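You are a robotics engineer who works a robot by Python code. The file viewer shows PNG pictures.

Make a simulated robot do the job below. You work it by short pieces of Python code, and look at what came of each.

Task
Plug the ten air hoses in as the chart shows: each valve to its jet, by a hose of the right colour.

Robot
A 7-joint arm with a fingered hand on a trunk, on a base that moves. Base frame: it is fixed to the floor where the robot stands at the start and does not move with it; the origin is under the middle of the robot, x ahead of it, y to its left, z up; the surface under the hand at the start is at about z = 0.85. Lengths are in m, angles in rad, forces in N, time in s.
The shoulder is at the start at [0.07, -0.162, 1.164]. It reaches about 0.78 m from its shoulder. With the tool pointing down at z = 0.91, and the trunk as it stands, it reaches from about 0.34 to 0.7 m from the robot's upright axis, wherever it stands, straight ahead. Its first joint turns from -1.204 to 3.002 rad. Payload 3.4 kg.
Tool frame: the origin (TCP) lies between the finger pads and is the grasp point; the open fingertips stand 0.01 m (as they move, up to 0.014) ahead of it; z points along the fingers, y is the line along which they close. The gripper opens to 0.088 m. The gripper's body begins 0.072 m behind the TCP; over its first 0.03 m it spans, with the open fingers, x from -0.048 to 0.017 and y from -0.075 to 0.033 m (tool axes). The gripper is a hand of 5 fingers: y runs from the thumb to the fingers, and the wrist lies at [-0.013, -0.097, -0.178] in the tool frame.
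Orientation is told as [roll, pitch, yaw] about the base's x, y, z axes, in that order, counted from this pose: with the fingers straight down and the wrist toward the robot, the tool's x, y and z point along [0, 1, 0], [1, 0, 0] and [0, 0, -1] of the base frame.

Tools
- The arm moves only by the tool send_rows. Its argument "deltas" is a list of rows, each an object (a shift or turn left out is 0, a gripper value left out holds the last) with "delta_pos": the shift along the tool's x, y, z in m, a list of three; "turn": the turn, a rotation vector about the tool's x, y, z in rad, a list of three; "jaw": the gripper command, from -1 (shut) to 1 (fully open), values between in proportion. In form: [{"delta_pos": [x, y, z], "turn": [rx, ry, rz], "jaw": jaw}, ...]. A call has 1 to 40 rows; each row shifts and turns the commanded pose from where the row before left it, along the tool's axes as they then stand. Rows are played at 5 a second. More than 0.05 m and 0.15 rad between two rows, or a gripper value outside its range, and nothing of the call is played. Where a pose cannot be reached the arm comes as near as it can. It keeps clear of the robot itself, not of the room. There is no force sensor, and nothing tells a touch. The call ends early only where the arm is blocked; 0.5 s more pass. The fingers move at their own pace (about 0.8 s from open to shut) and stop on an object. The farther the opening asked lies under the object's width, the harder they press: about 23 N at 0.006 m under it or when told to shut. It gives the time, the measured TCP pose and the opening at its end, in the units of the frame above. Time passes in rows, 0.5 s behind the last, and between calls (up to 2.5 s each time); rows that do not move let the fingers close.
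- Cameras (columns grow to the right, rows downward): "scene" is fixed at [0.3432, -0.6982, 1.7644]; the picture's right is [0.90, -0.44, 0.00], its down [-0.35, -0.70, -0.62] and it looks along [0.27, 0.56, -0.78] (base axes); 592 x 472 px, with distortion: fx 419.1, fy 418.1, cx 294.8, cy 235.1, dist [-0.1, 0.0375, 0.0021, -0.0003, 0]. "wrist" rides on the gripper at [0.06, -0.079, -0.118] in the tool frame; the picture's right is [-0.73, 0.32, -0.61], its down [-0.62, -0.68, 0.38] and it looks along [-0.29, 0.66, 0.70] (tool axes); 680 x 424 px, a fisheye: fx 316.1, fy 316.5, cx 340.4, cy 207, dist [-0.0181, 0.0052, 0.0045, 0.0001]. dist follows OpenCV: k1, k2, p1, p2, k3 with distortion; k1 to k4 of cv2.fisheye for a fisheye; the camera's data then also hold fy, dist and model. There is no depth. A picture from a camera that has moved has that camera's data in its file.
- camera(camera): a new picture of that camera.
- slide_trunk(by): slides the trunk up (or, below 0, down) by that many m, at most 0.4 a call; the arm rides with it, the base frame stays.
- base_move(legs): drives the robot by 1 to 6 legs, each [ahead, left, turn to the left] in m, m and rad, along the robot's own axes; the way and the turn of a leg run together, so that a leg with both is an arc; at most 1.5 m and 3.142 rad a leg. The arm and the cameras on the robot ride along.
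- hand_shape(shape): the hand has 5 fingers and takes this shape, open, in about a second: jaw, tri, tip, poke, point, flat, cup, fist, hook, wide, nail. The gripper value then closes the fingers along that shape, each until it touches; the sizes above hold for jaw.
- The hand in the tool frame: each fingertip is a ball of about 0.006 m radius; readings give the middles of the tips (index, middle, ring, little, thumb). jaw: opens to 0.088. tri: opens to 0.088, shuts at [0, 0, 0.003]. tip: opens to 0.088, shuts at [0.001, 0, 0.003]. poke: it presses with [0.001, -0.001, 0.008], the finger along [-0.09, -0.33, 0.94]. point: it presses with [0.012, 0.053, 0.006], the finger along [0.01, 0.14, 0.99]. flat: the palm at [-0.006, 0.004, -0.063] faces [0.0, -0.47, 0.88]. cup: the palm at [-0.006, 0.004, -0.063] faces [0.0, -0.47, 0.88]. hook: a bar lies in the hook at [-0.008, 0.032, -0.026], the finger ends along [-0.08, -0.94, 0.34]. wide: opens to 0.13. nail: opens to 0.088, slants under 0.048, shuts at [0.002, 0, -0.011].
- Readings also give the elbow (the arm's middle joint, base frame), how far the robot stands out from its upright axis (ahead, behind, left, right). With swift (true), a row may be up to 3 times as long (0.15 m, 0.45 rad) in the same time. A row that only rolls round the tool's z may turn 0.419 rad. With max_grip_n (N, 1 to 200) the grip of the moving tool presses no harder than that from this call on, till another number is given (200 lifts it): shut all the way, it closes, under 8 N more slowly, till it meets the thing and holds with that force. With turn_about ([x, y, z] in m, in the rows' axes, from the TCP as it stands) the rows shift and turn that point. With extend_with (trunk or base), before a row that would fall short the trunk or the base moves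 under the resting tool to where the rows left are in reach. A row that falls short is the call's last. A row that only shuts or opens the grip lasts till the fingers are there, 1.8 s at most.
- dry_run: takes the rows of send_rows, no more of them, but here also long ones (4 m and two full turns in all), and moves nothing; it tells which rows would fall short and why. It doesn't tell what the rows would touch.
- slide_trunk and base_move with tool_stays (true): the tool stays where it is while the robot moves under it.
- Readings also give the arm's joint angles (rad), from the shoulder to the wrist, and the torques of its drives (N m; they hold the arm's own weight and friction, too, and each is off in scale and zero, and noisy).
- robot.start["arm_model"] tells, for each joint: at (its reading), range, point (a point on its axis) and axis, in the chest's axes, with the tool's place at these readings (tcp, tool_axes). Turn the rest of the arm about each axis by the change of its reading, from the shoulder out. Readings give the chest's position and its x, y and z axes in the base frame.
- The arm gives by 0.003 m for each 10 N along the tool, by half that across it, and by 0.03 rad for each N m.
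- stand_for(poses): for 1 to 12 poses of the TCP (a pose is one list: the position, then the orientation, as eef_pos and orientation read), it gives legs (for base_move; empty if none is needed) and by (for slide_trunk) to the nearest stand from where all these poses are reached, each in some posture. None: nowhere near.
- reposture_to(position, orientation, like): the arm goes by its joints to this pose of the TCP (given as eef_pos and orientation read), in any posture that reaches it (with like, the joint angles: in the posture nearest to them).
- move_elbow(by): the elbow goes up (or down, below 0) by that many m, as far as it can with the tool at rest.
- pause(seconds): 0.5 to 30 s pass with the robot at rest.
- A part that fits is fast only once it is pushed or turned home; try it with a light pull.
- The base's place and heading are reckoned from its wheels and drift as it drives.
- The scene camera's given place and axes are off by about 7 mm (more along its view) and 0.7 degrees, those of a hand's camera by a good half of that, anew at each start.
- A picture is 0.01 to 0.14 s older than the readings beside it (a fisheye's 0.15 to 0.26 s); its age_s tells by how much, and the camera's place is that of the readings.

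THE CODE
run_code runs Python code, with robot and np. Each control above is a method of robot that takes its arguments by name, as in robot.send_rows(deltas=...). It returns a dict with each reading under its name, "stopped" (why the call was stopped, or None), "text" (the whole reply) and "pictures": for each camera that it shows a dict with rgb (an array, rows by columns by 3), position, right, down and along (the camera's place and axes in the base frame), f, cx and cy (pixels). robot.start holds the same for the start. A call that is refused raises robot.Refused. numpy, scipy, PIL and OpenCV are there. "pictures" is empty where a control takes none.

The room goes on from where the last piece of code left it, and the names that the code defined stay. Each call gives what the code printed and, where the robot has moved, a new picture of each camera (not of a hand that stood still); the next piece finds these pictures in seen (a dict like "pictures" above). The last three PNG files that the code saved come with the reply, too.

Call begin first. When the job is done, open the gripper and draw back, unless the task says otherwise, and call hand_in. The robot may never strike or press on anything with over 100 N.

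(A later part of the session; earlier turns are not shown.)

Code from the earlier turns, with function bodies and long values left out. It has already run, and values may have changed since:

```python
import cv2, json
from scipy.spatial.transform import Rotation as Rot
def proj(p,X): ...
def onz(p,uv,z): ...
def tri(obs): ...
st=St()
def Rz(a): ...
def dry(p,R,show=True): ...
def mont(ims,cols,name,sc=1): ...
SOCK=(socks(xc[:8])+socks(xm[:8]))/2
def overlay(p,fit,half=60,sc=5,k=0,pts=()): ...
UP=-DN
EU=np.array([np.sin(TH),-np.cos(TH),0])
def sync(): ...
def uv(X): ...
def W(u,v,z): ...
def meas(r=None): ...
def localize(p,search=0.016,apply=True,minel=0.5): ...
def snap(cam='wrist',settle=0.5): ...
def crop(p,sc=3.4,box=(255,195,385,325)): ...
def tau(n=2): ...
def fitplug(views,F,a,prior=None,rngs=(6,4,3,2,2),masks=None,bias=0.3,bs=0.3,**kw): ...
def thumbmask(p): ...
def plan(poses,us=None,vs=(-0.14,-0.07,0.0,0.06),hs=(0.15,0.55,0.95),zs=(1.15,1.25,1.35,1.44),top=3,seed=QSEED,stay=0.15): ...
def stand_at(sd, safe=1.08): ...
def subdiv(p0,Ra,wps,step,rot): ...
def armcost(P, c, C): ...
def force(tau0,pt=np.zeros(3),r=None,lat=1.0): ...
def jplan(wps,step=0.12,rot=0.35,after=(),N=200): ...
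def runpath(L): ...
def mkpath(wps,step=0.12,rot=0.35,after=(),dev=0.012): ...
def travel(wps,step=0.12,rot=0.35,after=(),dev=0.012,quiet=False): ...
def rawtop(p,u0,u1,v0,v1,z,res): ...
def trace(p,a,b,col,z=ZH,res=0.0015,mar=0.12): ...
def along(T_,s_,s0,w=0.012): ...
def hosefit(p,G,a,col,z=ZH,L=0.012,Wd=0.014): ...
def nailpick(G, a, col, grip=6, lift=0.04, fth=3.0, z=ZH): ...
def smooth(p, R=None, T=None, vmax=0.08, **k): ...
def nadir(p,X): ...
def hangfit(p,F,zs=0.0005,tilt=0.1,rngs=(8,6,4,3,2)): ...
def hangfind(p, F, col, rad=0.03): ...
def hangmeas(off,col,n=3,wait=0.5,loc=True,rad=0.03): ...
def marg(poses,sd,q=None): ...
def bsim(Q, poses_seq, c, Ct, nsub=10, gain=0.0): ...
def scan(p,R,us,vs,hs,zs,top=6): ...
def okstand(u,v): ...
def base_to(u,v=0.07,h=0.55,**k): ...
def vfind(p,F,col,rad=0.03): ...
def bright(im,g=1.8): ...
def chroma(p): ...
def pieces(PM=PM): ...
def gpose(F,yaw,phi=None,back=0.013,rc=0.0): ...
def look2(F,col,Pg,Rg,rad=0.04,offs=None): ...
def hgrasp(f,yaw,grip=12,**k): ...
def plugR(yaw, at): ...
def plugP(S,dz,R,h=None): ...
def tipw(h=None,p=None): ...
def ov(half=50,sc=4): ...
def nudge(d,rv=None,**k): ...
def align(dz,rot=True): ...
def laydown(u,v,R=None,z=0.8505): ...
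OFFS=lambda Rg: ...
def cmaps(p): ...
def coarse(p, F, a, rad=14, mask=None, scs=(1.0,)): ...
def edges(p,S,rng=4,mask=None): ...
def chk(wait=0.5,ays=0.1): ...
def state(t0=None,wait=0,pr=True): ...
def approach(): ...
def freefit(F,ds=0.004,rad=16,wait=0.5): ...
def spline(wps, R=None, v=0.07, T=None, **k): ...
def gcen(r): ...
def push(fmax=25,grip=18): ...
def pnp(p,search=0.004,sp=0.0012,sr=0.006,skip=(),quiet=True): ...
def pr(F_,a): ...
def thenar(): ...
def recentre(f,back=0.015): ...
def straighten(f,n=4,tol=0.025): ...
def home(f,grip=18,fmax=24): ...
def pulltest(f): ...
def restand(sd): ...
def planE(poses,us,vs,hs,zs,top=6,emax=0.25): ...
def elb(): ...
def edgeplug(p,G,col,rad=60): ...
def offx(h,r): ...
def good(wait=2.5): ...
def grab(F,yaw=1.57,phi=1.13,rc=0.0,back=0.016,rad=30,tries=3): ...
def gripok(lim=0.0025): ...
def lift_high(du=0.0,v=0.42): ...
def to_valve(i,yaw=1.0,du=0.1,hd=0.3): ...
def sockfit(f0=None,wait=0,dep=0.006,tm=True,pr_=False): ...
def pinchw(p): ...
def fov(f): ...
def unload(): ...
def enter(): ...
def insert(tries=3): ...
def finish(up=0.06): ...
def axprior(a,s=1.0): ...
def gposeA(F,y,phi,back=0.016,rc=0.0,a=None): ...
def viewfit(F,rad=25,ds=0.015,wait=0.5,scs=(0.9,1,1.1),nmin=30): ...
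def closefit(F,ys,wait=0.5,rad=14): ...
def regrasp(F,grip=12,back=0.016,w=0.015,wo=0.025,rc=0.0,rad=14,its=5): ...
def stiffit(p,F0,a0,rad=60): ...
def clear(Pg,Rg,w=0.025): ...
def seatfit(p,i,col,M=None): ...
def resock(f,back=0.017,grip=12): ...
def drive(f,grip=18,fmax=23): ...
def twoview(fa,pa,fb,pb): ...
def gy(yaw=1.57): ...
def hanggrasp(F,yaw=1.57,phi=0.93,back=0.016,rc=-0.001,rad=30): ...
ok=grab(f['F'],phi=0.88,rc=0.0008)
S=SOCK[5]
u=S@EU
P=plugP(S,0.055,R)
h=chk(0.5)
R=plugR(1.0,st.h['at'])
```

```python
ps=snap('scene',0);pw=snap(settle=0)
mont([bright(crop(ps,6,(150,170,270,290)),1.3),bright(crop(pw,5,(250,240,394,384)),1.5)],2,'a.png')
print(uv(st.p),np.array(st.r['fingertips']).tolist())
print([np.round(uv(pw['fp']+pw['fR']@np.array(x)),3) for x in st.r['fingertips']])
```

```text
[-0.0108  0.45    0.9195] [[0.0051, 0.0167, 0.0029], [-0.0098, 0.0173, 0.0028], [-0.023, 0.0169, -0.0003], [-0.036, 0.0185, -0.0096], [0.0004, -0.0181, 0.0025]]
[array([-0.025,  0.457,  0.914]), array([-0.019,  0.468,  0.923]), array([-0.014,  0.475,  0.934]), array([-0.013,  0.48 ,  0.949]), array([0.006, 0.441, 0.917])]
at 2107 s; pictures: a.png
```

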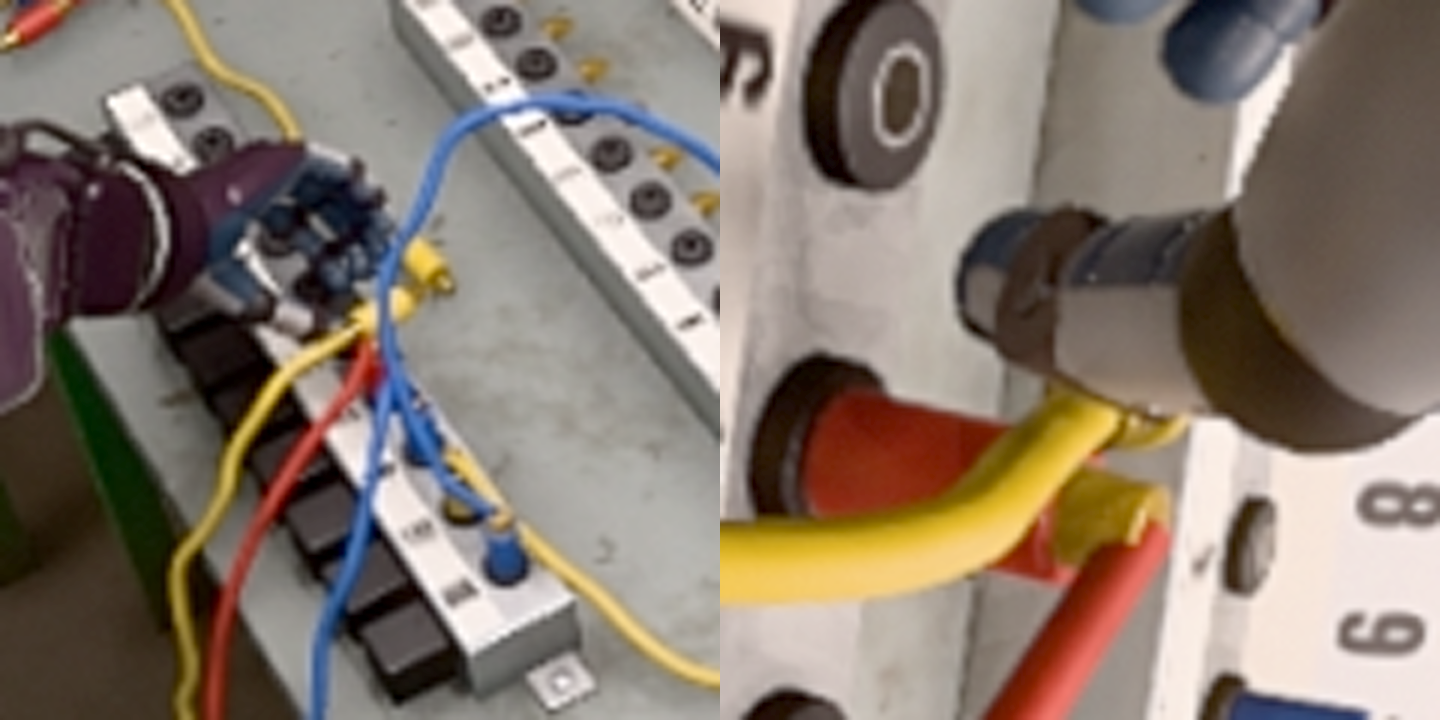

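```python
X,e=tri([(ps,(210.0,223.5)),(pw,(333,324))]);print(uv(X),e)
# hose centre line from both views
A=np.array([(209.2,224.2),(203,228),(197,233),(192,240),(188,248),(186,253),(181,262),(180,270),(182,280)])
B=np.array([(322,323),(305,337),(285,346),(250,346),(200,344),(150,340),(100,333),(65,322),(35,295),(5,275)])
Bs=np.array([B[i]+(B[i+1]-B[i])*t for i in range(len(B)-1) for t in np.linspace(0,1,10)])
for a in A:
    r=[tri([(ps,a),(pw,b)]) for b in Bs];k=np.argmin([x[1][0] for x in r]);print(a,np.round(uv(r[k][0]),3),np.round(r[k][1],1),np.round(Bs[k]))
im=cv2.resize(ps['rgb'][195:255,180:240],None,fx=14,fy=14,interpolation=cv2.INTER_LANCZOS4)
for X in [SOCK[5],SOCK[6],SOCK[6]+UP*0.026,SOCK[7]]+[pw['fp']+pw['fR']@np.array(x) for x in st.r['fingertips']]:
    q=(proj(ps,X)[0]-[180,195]+0.5)*14;cv2.drawMarker(im,(int(q[0]),int(q[1])),(0,255,0),0,14,1)
mont([bright(im,1.2)],1,'a.png')
```

```text
[0.0181 0.4507 0.9268] [0.6660019467577541, 3.7991321393935977]
[209.2 224.2] [0.017 0.448 0.923] [1.1 6.2] [322. 323.]
[203. 228.] [0.019 0.429 0.926] [0.  0.2] [314. 329.]
[197. 233.] [0.024 0.409 0.923] [0.1 0.5] [281. 346.]
[192. 240.] [0.026 0.391 0.909] [0.1 0.7] [217. 345.]
[188. 248.] [0.029 0.374 0.889] [0.1 0.9] [139. 338.]
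[186. 253.] [0.031 0.364 0.877] [0.  0.1] [100. 333.]
[181. 262.] [0.027 0.344 0.845] [0.1 0.3] [ 28. 291.]
[180. 270.] [0.028 0.336 0.816] [0.7 3.7] [  5. 275.]
[182. 280.] [0.036 0.336 0.781] [ 2.7 12.2] [  5. 275.]
at 2107 s; pictures: a.png
```

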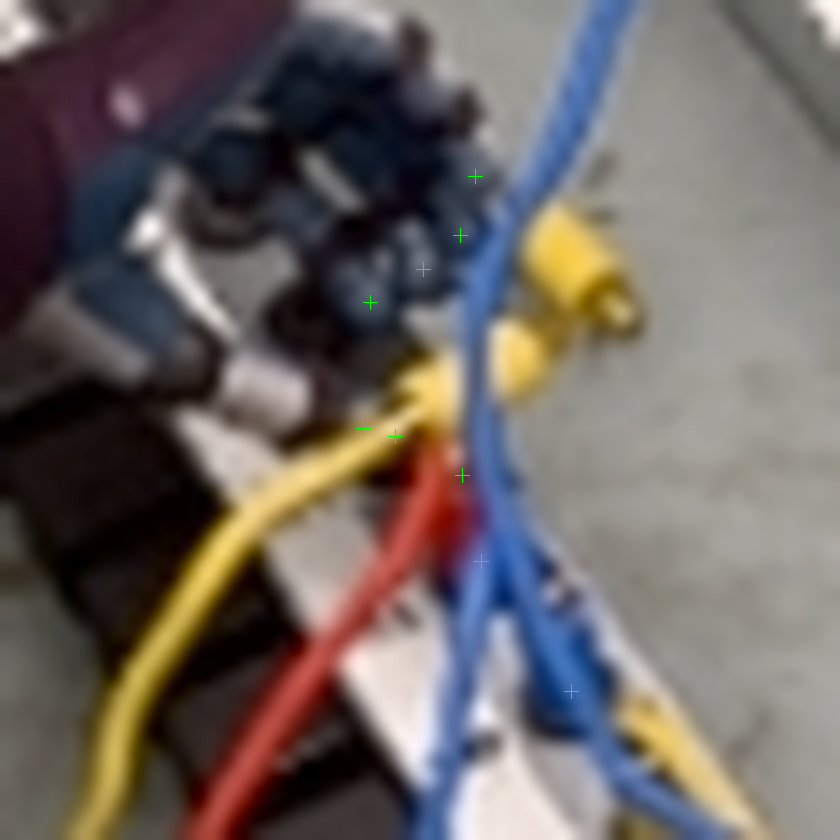

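```python
A=np.array([(210.2,227.4),(207.4,236),(201,243),(194.5,253),(190,266)])
B=np.array([(335,345),(318,385),(290,402),(250,411),(180,418),(110,408),(45,392)])
Bs=np.array([B[i]+(B[i+1]-B[i])*t for i in range(len(B)-1) for t in np.linspace(0,1,10)])
for a in A:
    r=[tri([(ps,a),(pw,b)]) for b in Bs];k=np.argmin([x[1][0] for x in r]);print('red',a,np.round(uv(r[k][0]),3),np.round(r[k][1],1))
def tips(): 
    p,R=meas();return np.array([uv(p+R@np.array(x)) for x in st.r['fingertips']])
def pivot(k,dyaw=0.0,d=(0,0,0),T=2.0,rv=None):
    # turn about fingertip k (rows that keep that tip on a straight line)
    c=np.array(st.r['fingertips'][k]);X0=st.p+st.R@c;d=W(*d);rv=UP*dyaw if rv is None else rv;n=int(round(T*5));rows=[];pk,Rk=st.p,st.R
    for t in (1-np.cos(np.pi*np.arange(1,n+1)/n))/2:
        R=Rot.from_rotvec(rv*t).as_matrix()@st.R;p=X0+d*t-R@c
        rows.append({'delta_pos':(Rk.T@(p-pk)).tolist(),'turn':Rot.from_matrix(Rk.T@R).as_rotvec().tolist()});pk,Rk=p,R
    dd=robot.dry_run(deltas=rows)
    if not dd['text'].startswith('every'): print(dd['text'][:300]);raise RuntimeError('unreachable')
    st.r=robot.send_rows(deltas=rows);st.p,st.R=pk,Rk
    if st.r['stopped']: print(st.r['text'][:300]);sync();raise RuntimeError('stopped')
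def look2():
    ps=snap('scene',0);pw=snap(settle=0.5)
    mont([bright(crop(ps,9,(170,185,250,265)),1.2),bright(crop(pw,3.6,(230,180,430,380)),1.6)],2,'a.png');print(np.round(tips(),4).tolist(),st.r['joint angles']);return ps,pw
Rt=Rz(-0.8)@st.R;print(dry(st.p+EU*0.012,Rt,False)['text'][:200]);print(uv(st.R[:,1]),uv(st.R[:,2]),uv(st.p),uv(meas()[0]))
pivot(4,0,(0.003,0.002,0),1.2)
pivot(4,-0.3,(0,0,0.001),2.4)
ps,pw=look2()
```

```text
red [210.2 227.4] [0.03  0.446 0.929] [0.  0.3]
red [207.4 236. ] [0.049 0.427 0.925] [0.1 0.6]
red [201. 243.] [0.053 0.405 0.915] [0.1 0.7]
red [194.5 253. ] [0.058 0.381 0.895] [0.1 0.8]
red [190. 266.] [0.064 0.357 0.861] [0.2 1.2]
every row is in reach
fingertips at the last pose, as now bent (base frame): [[0.482, 0.049, 0.915], [0.485, 0.038, 0.923], [0.488, 0.029, 0.934], [0.491, 0.025, 0.95], [0.449, 0.034, 0.917]]
[-0.8395  0.543   0.0187] [ 0.3098  0.5066 -0.8046] [-0.0108  0.45    0.9195] [-0.0085  0.4508  0.9196]
[[-0.0162, 0.4689, 0.9166], [-0.0073, 0.4769, 0.9255], [-0.0002, 0.482, 0.9359], [0.0027, 0.4861, 0.9511], [0.0084, 0.4453, 0.9191]] [1.405, 0.284, -2.142, 1.382, 0.387, -0.951, 1.061]
at 2116 s; pictures: scene, wrist, a.png
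```

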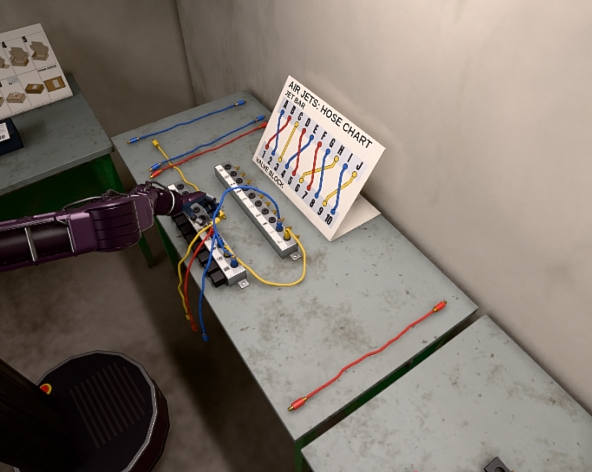

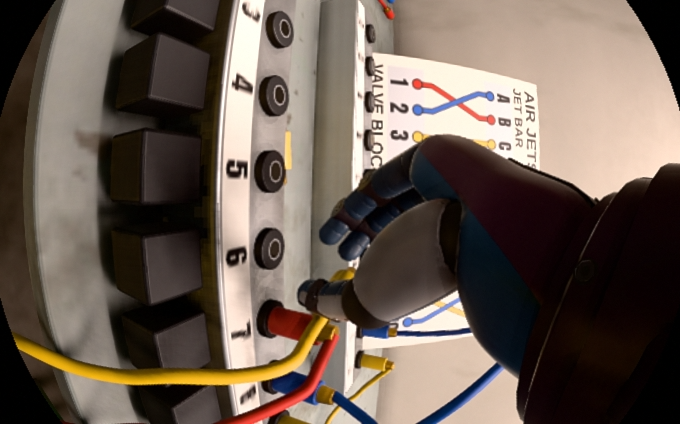

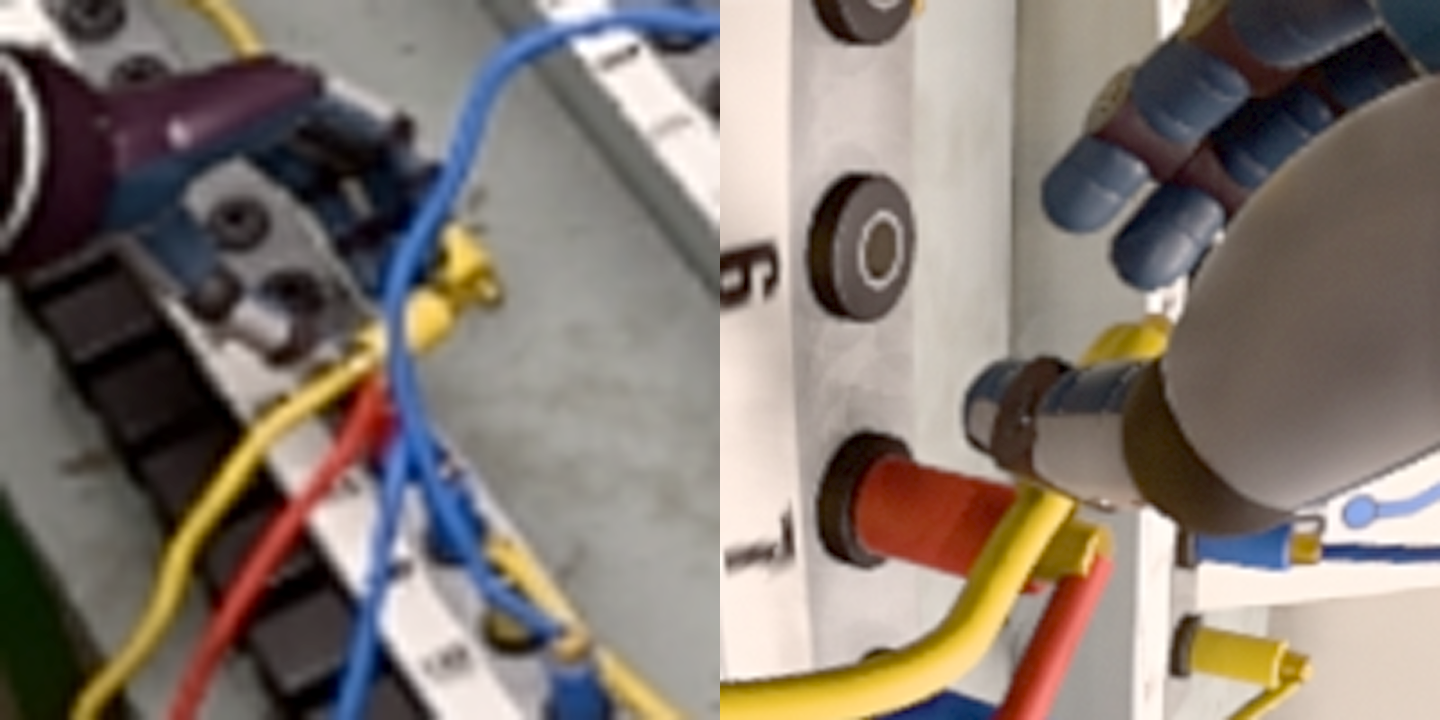

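```python
pivot(4,-0.3,(0.0005,0,0.001),2.4)
ps,pw=look2()
```

```text
[[-0.0076, 0.4746, 0.9177], [0.0022, 0.4803, 0.9268], [0.0108, 0.4816, 0.9364], [0.0151, 0.4857, 0.952], [0.0063, 0.4472, 0.9209]] [1.339, 0.192, -2.03, 1.229, 0.51, -1.168, 1.091]
at 2120 s; pictures: scene, wrist, a.png
```

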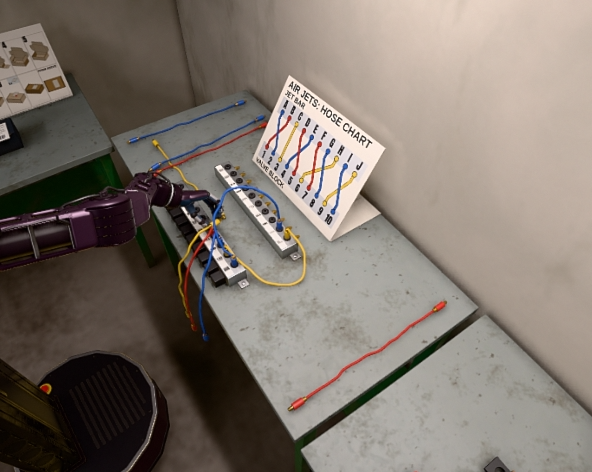

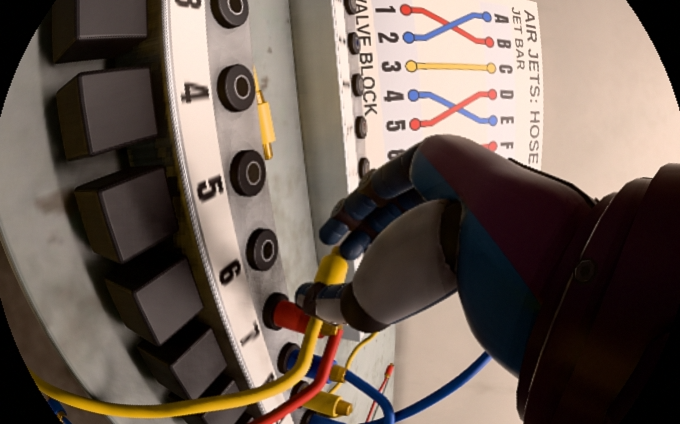

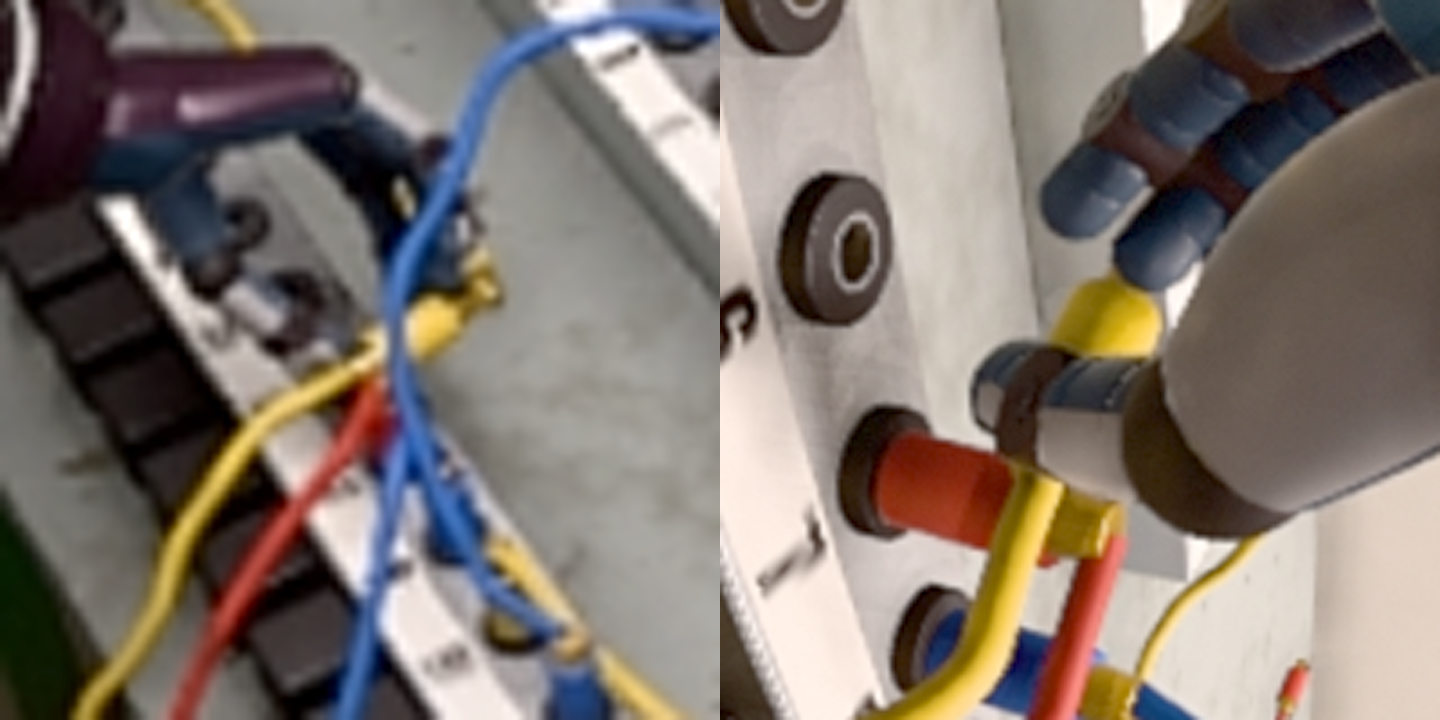

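```python
X,e=tri([(ps,(219.6,219.6)),(pw,(338.5,263))]);print(uv(X),e)
X2,e=tri([(ps,(209,225)),(pw,(318,316))]);print(uv(X2),e)
print('cmd tips',np.round([uv(st.p+st.R@np.array(x)) for x in st.r['fingertips']],4).tolist())
x=pnp(pw,skip=(5,));print('pnp',x)
print('vis tips',np.round([uv(pw['fp']+pw['fR']@np.array(x)) for x in st.r['fingertips']],4).tolist())
print(np.array(st.r['fingertips']).tolist(),st.r['joint torques'])
X,e=tri([(ps,(219.6,219.6)),(pw,(338.5,263))]);print(uv(X),e)
a=(X-X2)/np.linalg.norm(X-X2)
f=fitplug([pw],X,a,prior=lambda F_,a_:np.r_[(F_-X)/0.002,(a_-a)/0.1],rngs=(5,4,3,2),masks=[thumbmask(pw)]);print(uv(f['F']),uv(f['a']),f['n'],f['rms'])
mont([bright(overlay(pw,f,60,6),1.5),overlay(ps,{'F':f['F'],'a':f['a']},30,12)],2,'a.png')
```

```text
[0.0122 0.4806 0.9186] [0.5620444490780563, 2.7882100115543973]
[0.019  0.4452 0.9232] [1.1916280499102077, 6.753322678717474]
cmd tips [[-0.0079, 0.4731, 0.9163], [0.0019, 0.4787, 0.9254], [0.0105, 0.4801, 0.9349], [0.0148, 0.4842, 0.9506], [0.006, 0.4456, 0.9195]]
pnp [-0.0002  0.0008 -0.0001  0.0003  0.0001  0.0001]
vis tips [[-0.0083, 0.4742, 0.9171], [0.0015, 0.4799, 0.9261], [0.0101, 0.4813, 0.9356], [0.0144, 0.4853, 0.9513], [0.0056, 0.4468, 0.9202]]
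[[0.0046, 0.0157, 0.0034], [-0.0098, 0.0173, 0.0028], [-0.0223, 0.0154, 0.0001], [-0.036, 0.0178, -0.0092], [0.0006, -0.0149, 0.0017]] [15.37, -0.19, 2.7, -1.42, -0.41, -0.57, -0.02]
[0.0117 0.4808 0.9182] [0.5043860169104124, 2.496008360127454]
[0.014  0.4788 0.9179] [-0.1675  0.9799 -0.1082] 12 0.13166379730921685
at 2120 s; pictures: a.png
```

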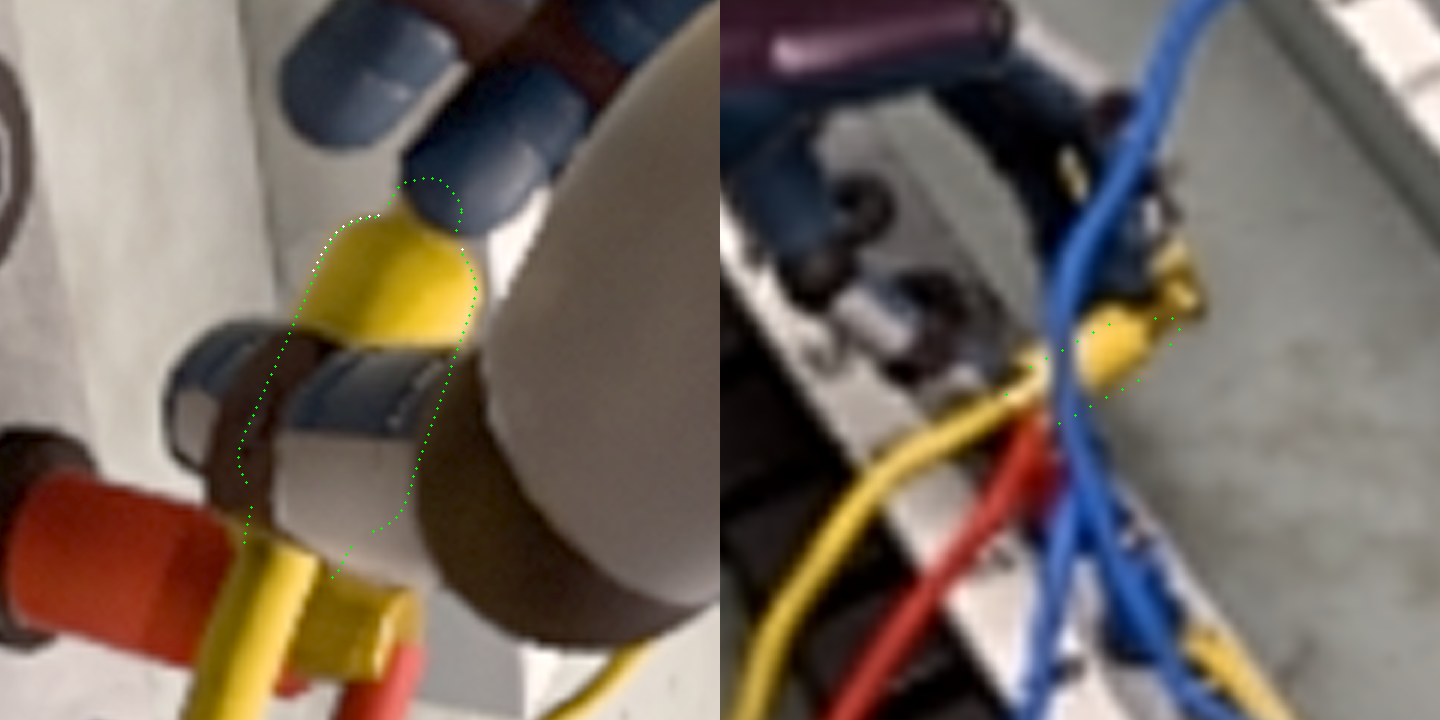

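```python
def tipto(k,X,dyaw=0.0,T=1.2,rv=None):
    d=np.array(X)-tips()[k];pivot(k,dyaw,d,T,rv)
def stepw(w0,w1,k,X,dw=0.0036):
    n=max(1,int(abs(w1-w0)/dw));sg=-1 if k==4 else 1
    for w in np.linspace(w0,w1,n+1)[1:]:
        d=-sg*st.R[:,1]*(w-w0)/2+W(*np.clip((np.array(X)-tips()[k])*0.6,-0.0015,0.0015));w0=w
        j=float(w/0.044-1);st.r=robot.send_rows(deltas=[{'delta_pos':(st.R.T@d).tolist()},{'jaw':j}],max_grip_n=6);st.p=st.p+d;st.jaw=j
        print(round(w,4),st.r['grip_width'],np.round(tips()[[0,1,4]],4).tolist())
tipto(4,(0.009,0.4475,0.923),-0.15,1.6)
print(np.round(tips(),4).tolist())
stepw(0.021,0.010,4,(0.009,0.4475,0.923))
ps,pw=look2()
```

```text
[[-0.0014, 0.4777, 0.9194], [0.0101, 0.4821, 0.9276], [0.0185, 0.4827, 0.9385], [0.0234, 0.4842, 0.9543], [0.0103, 0.4441, 0.9235]]
0.0173 0.02 [[-0.0005, 0.4705, 0.9182], [0.0105, 0.4808, 0.9263], [0.0068, 0.4483, 0.9218]]
0.0137 0.0193 [[0.001, 0.47, 0.9198], [0.0122, 0.4814, 0.9285], [0.007, 0.4502, 0.9245]]
0.01 0.0195 [[0.0009, 0.4675, 0.9202], [0.0108, 0.481, 0.9282], [0.0071, 0.4487, 0.9244]]
[[0.0011, 0.4673, 0.9203], [0.011, 0.4807, 0.9283], [0.0214, 0.4714, 0.9398], [0.0263, 0.4742, 0.9559], [0.0073, 0.4485, 0.9245]] [1.323, 0.164, -1.991, 1.183, 0.555, -1.278, 1.124]
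at 2127 s; pictures: scene, wrist, a.png
```

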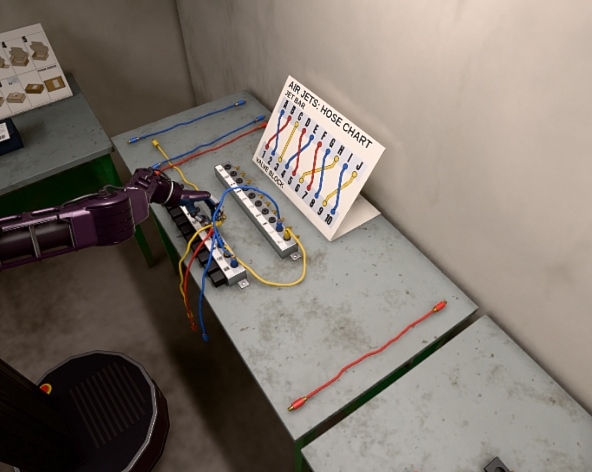

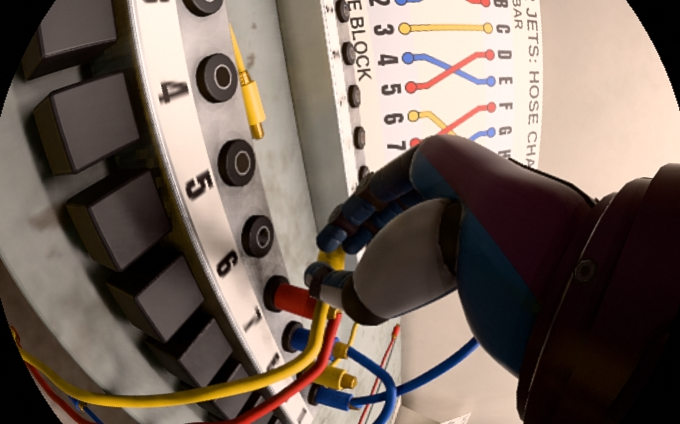

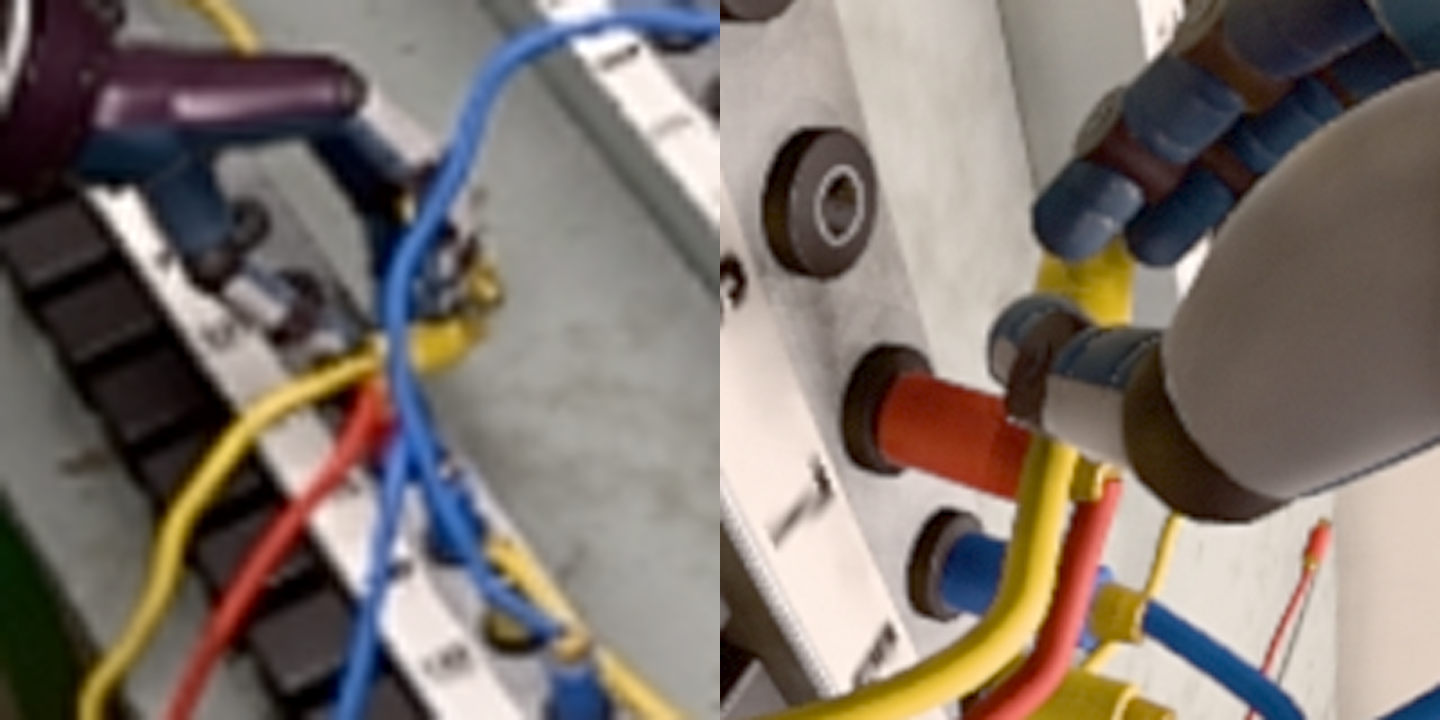

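```python
print(np.array(st.r['fingertips']).tolist());t0=tau()
tipto(0,(0.0045,0.463,0.9198),0,1.2);print(np.round(tips()[[0,1,4]],4).tolist(),np.round(force(t0),1))
tipto(0,(0.0065,0.458,0.9195),0,1.2);print(np.round(tips()[[0,1,4]],4).tolist(),np.round(force(t0),1))
ps,pw=look2();print(np.array(st.r['fingertips']).tolist())
```

```text
[[0.0058, 0.0117, 0.0027], [-0.0092, 0.0224, 0.0041], [-0.0224, 0.011, -0.0007], [-0.0364, 0.0127, -0.0104], [0.0021, -0.008, -0.0002]]
[[0.004, 0.464, 0.9201], [0.0148, 0.4794, 0.9277], [0.0102, 0.4452, 0.9243]] [ 2.   2.  -0.2]
[[0.0054, 0.459, 0.9182], [0.0144, 0.4772, 0.9256], [0.0106, 0.4419, 0.9223]] [3.6 2.6 0.2]
[[0.0055, 0.4585, 0.9178], [0.0155, 0.4775, 0.9246], [0.0258, 0.4626, 0.9373], [0.0307, 0.4653, 0.9534], [0.0114, 0.4408, 0.9218]] [1.323, 0.195, -1.993, 1.253, 0.532, -1.309, 1.157]
[[0.0058, 0.0117, 0.0027], [-0.0096, 0.0277, 0.0061], [-0.0224, 0.011, -0.0007], [-0.0364, 0.0127, -0.0104], [0.0022, -0.0068, 0.0]]
at 2132 s; pictures: scene, wrist, a.png
```

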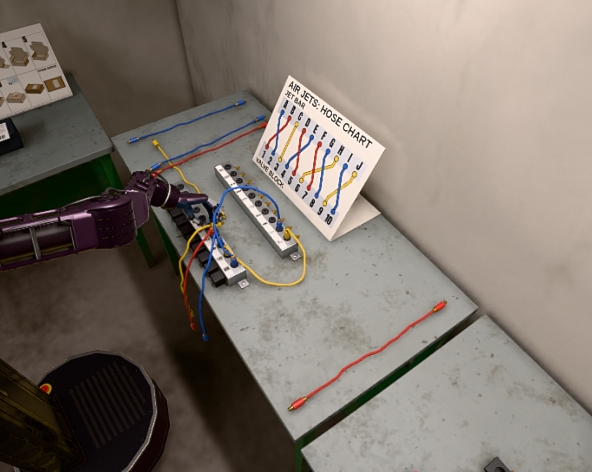

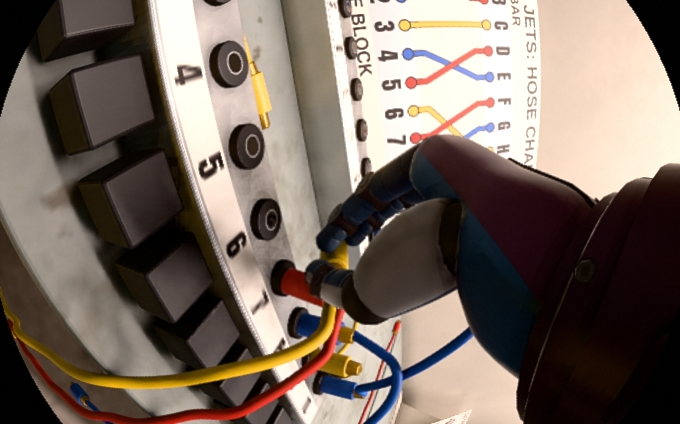

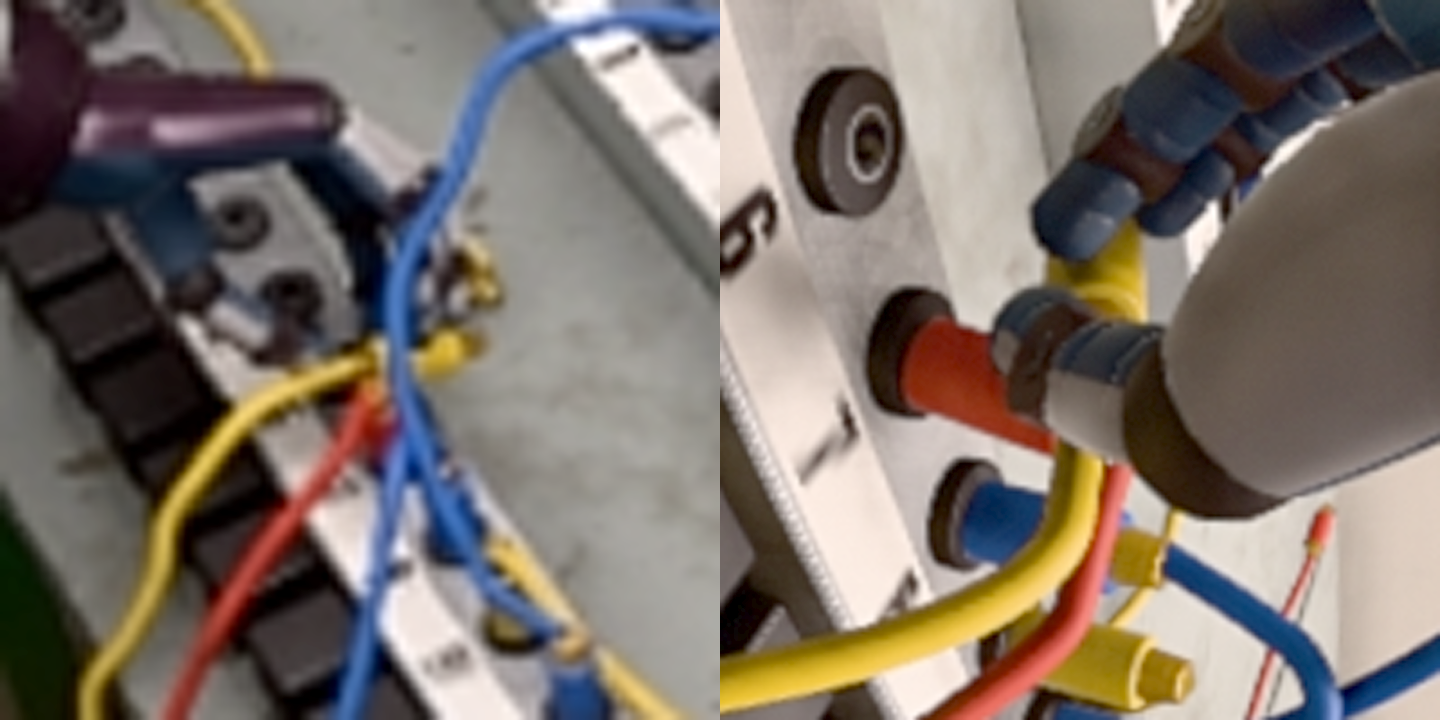

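```python
x=pnp(pw,skip=(5,));print('pnp',x)
print('vis tips',np.round([uv(pw['fp']+pw['fR']@np.array(x)) for x in st.r['fingertips']],4).tolist())
print(uv(force(t0)))
for q in [(221.0,223.3),(223.5,223.2),(212,224.5)]:
    print(q,[np.round(uv(onz(ps,q,z)[0]),4).tolist() for z in (0.91,0.915,0.92)])
for q in [(335.5,265),(331,305),(318,348)]:
    print(q,[np.round(uv(onz(pw,q,z)[0]),4).tolist() for z in (0.91,0.915,0.92,0.925)])
im=cv2.resize(ps['rgb'][200:250,190:240],None,fx=14,fy=14,interpolation=cv2.INTER_LANCZOS4)
for X in [SOCK[5],SOCK[6],SOCK[6]+UP*0.026,SOCK[7]]+[pw['fp']+pw['fR']@np.array(x) for x in st.r['fingertips']]:
    q=(proj(ps,X)[0]-[190,200]+0.5)*14;cv2.drawMarker(im,(int(q[0]),int(q[1])),(0,255,0),0,14,1)
mont([bright(im,1.2),bright(crop(pw,7,(280,215,380,315)),2)],2,'a.png')
```

```text
pnp [ 0.      0.0008  0.0002  0.001   0.     -0.0003]
vis tips [[0.0046, 0.4587, 0.9184], [0.0146, 0.4776, 0.9251], [0.0249, 0.4627, 0.9378], [0.0299, 0.4654, 0.954], [0.0105, 0.441, 0.9223]]
[-2.3267  3.3086  0.5035]
(221.0, 223.3) [[0.0174, 0.4814, 0.91], [0.0216, 0.4799, 0.915], [0.0258, 0.4785, 0.92]]
(223.5, 223.2) [[0.0208, 0.4872, 0.91], [0.025, 0.4858, 0.915], [0.0292, 0.4843, 0.92]]
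(212, 224.5) [[0.0077, 0.4589, 0.91], [0.012, 0.4576, 0.915], [0.0162, 0.4563, 0.92]]
(335.5, 265) [[0.0394, 0.4784, 0.91], [0.0311, 0.4691, 0.915], [0.0229, 0.4597, 0.92], [0.0147, 0.4504, 0.925]]
(331, 305) [[0.0589, 0.4628, 0.91], [0.0493, 0.4545, 0.915], [0.0398, 0.4462, 0.92], [0.0302, 0.438, 0.925]]
(318, 348) [[0.0706, 0.4371, 0.91], [0.0602, 0.4306, 0.915], [0.0499, 0.4241, 0.92], [0.0395, 0.4176, 0.925]]
at 2132 s; pictures: a.png
```

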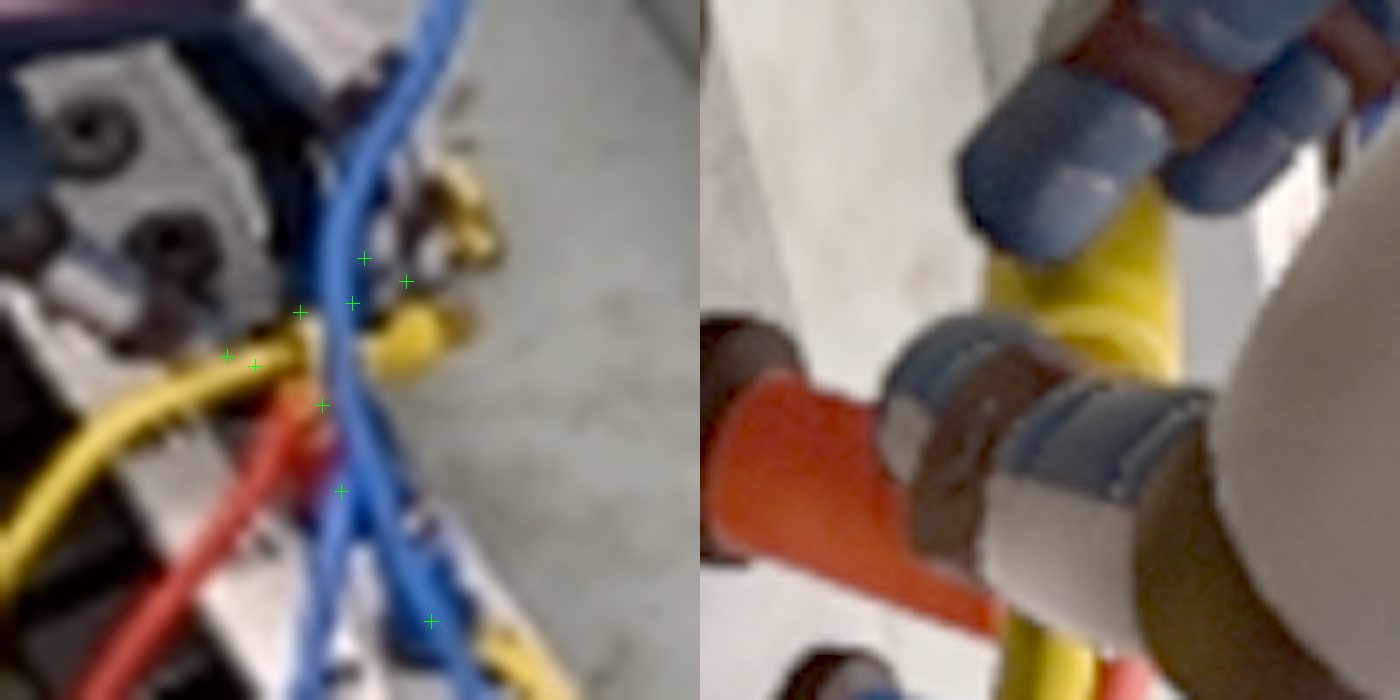

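```python
def rp(): print(np.round(tips()[[0,1,4]]-[0.0009,-0.0002,-0.0006],4).tolist(),np.round(uv(force(t0)),1),np.round(np.array(st.r['fingertips'])[[0,1,4],1],4))
pivot(0,0.05,(0.0005,0.0,0.003),1.2);rp()
pivot(0,0.0,(0.002,-0.002,0.0),1.2);rp()
ps,pw=look2();rp()
```

```text
[[0.0063, 0.4573, 0.9222], [0.0154, 0.4766, 0.9289], [0.0133, 0.4382, 0.9258]] [-3.4  1.7 -1.7] [ 0.0117  0.0277 -0.0085]
[[0.0063, 0.4571, 0.9234], [0.0152, 0.4766, 0.9302], [0.0135, 0.4381, 0.9271]] [-4.4  5.3 -2.7] [ 0.0117  0.0277 -0.0085]
[[0.0073, 0.4568, 0.9229], [0.0162, 0.4762, 0.9297], [0.0273, 0.4619, 0.9424], [0.0321, 0.4649, 0.9586], [0.0145, 0.4378, 0.9266]] [1.337, 0.23, -2.002, 1.316, 0.51, -1.288, 1.145]
[[0.0064, 0.457, 0.9235], [0.0153, 0.4764, 0.9303], [0.0136, 0.438, 0.9272]] [-4.5  4.1 -1.7] [ 0.0117  0.0277 -0.0085]
at 2135 s; pictures: scene, wrist, a.png
```

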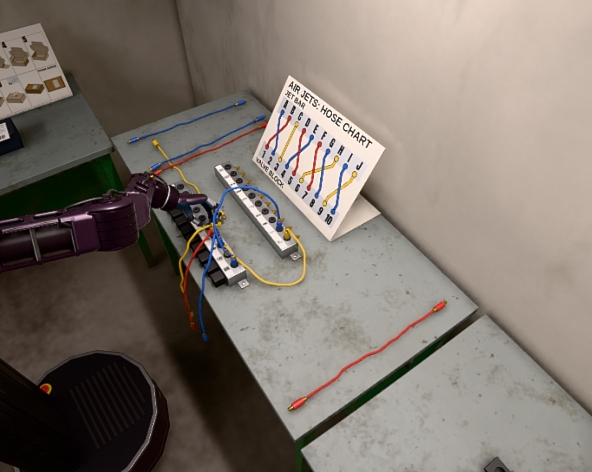

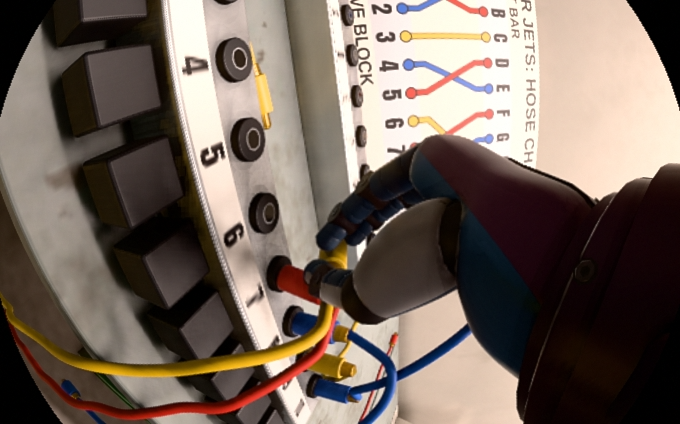

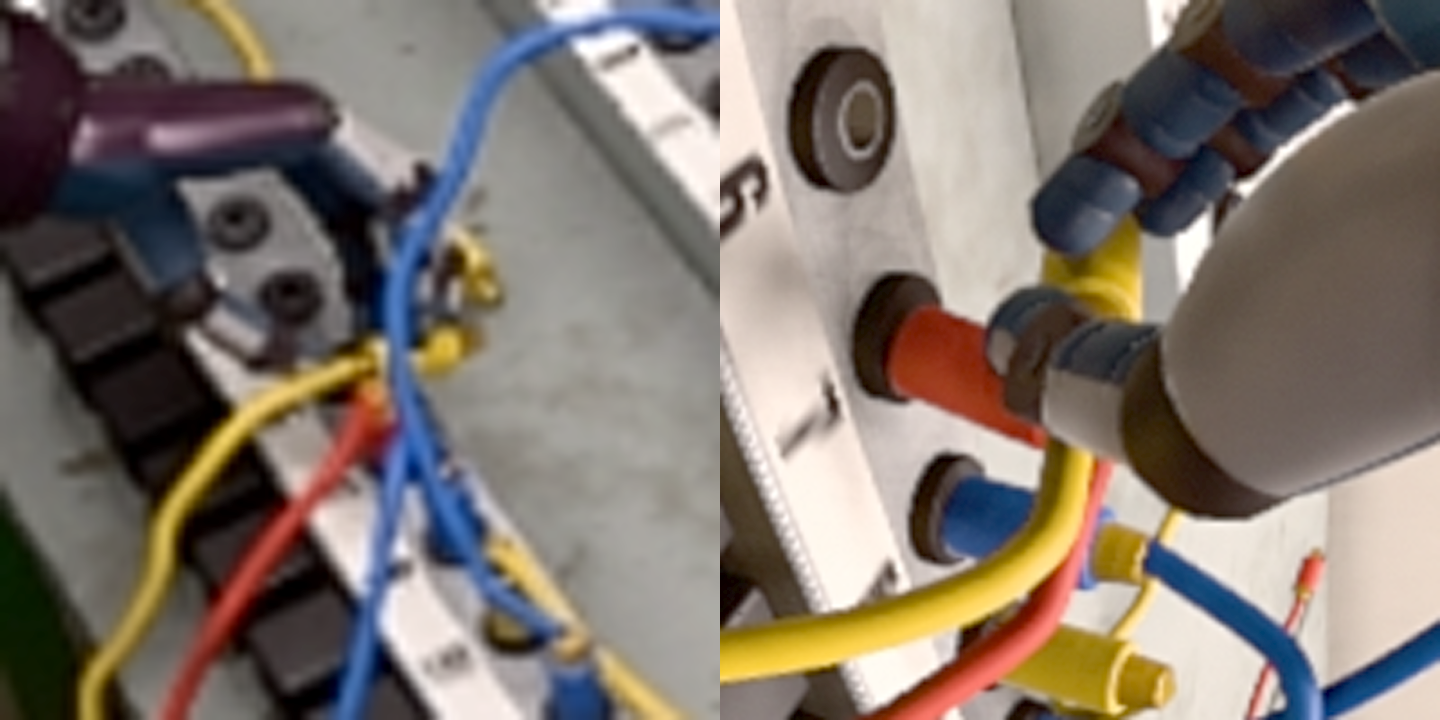

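```python
pivot(0,0.0,(-0.0003,0.0,-0.0025),1.2);rp()
def openk(w0,w1,dw=0.0036,fmax=9):
    n=max(1,int(abs(w1-w0)/dw+1e-6))
    for w in np.linspace(w0,w1,n+1)[1:]:
        d=-st.R[:,1]*(w-w0)/2;w0=w
        j=float(w/0.044-1);st.r=robot.send_rows(deltas=[{'delta_pos':(st.R.T@d).tolist()},{'jaw':j}],max_grip_n=6);st.p=st.p+d;st.jaw=j
        print(round(w,4),end=' ');rp()
        if np.linalg.norm(force(t0))>fmax: break
    return w
wn=openk(0.010,0.0175)
ps,pw=look2()
```

```text
[[0.0066, 0.456, 0.919], [0.0162, 0.4745, 0.925], [0.0138, 0.437, 0.9227]] [-3.2  1.8 -1. ] [ 0.0117  0.0266 -0.0085]
0.0138 [[0.0084, 0.4517, 0.9204], [0.0165, 0.4675, 0.9278], [0.0151, 0.4334, 0.9233]] [-3.  -0.3  0.5] [ 0.0109  0.0238 -0.0085]
0.0175 [[0.0065, 0.452, 0.9194], [0.0164, 0.4665, 0.928], [0.0174, 0.427, 0.921]] [-3.9 -1.4  1.7] [ 0.0124  0.0235 -0.0146]
[[0.0086, 0.4547, 0.9195], [0.0213, 0.4567, 0.9295], [0.0312, 0.4554, 0.9394], [0.0359, 0.4568, 0.9542], [0.0212, 0.4249, 0.9236]] [1.33, 0.236, -2.002, 1.332, 0.501, -1.302, 1.161]
at 2141 s; pictures: scene, wrist, a.png
```

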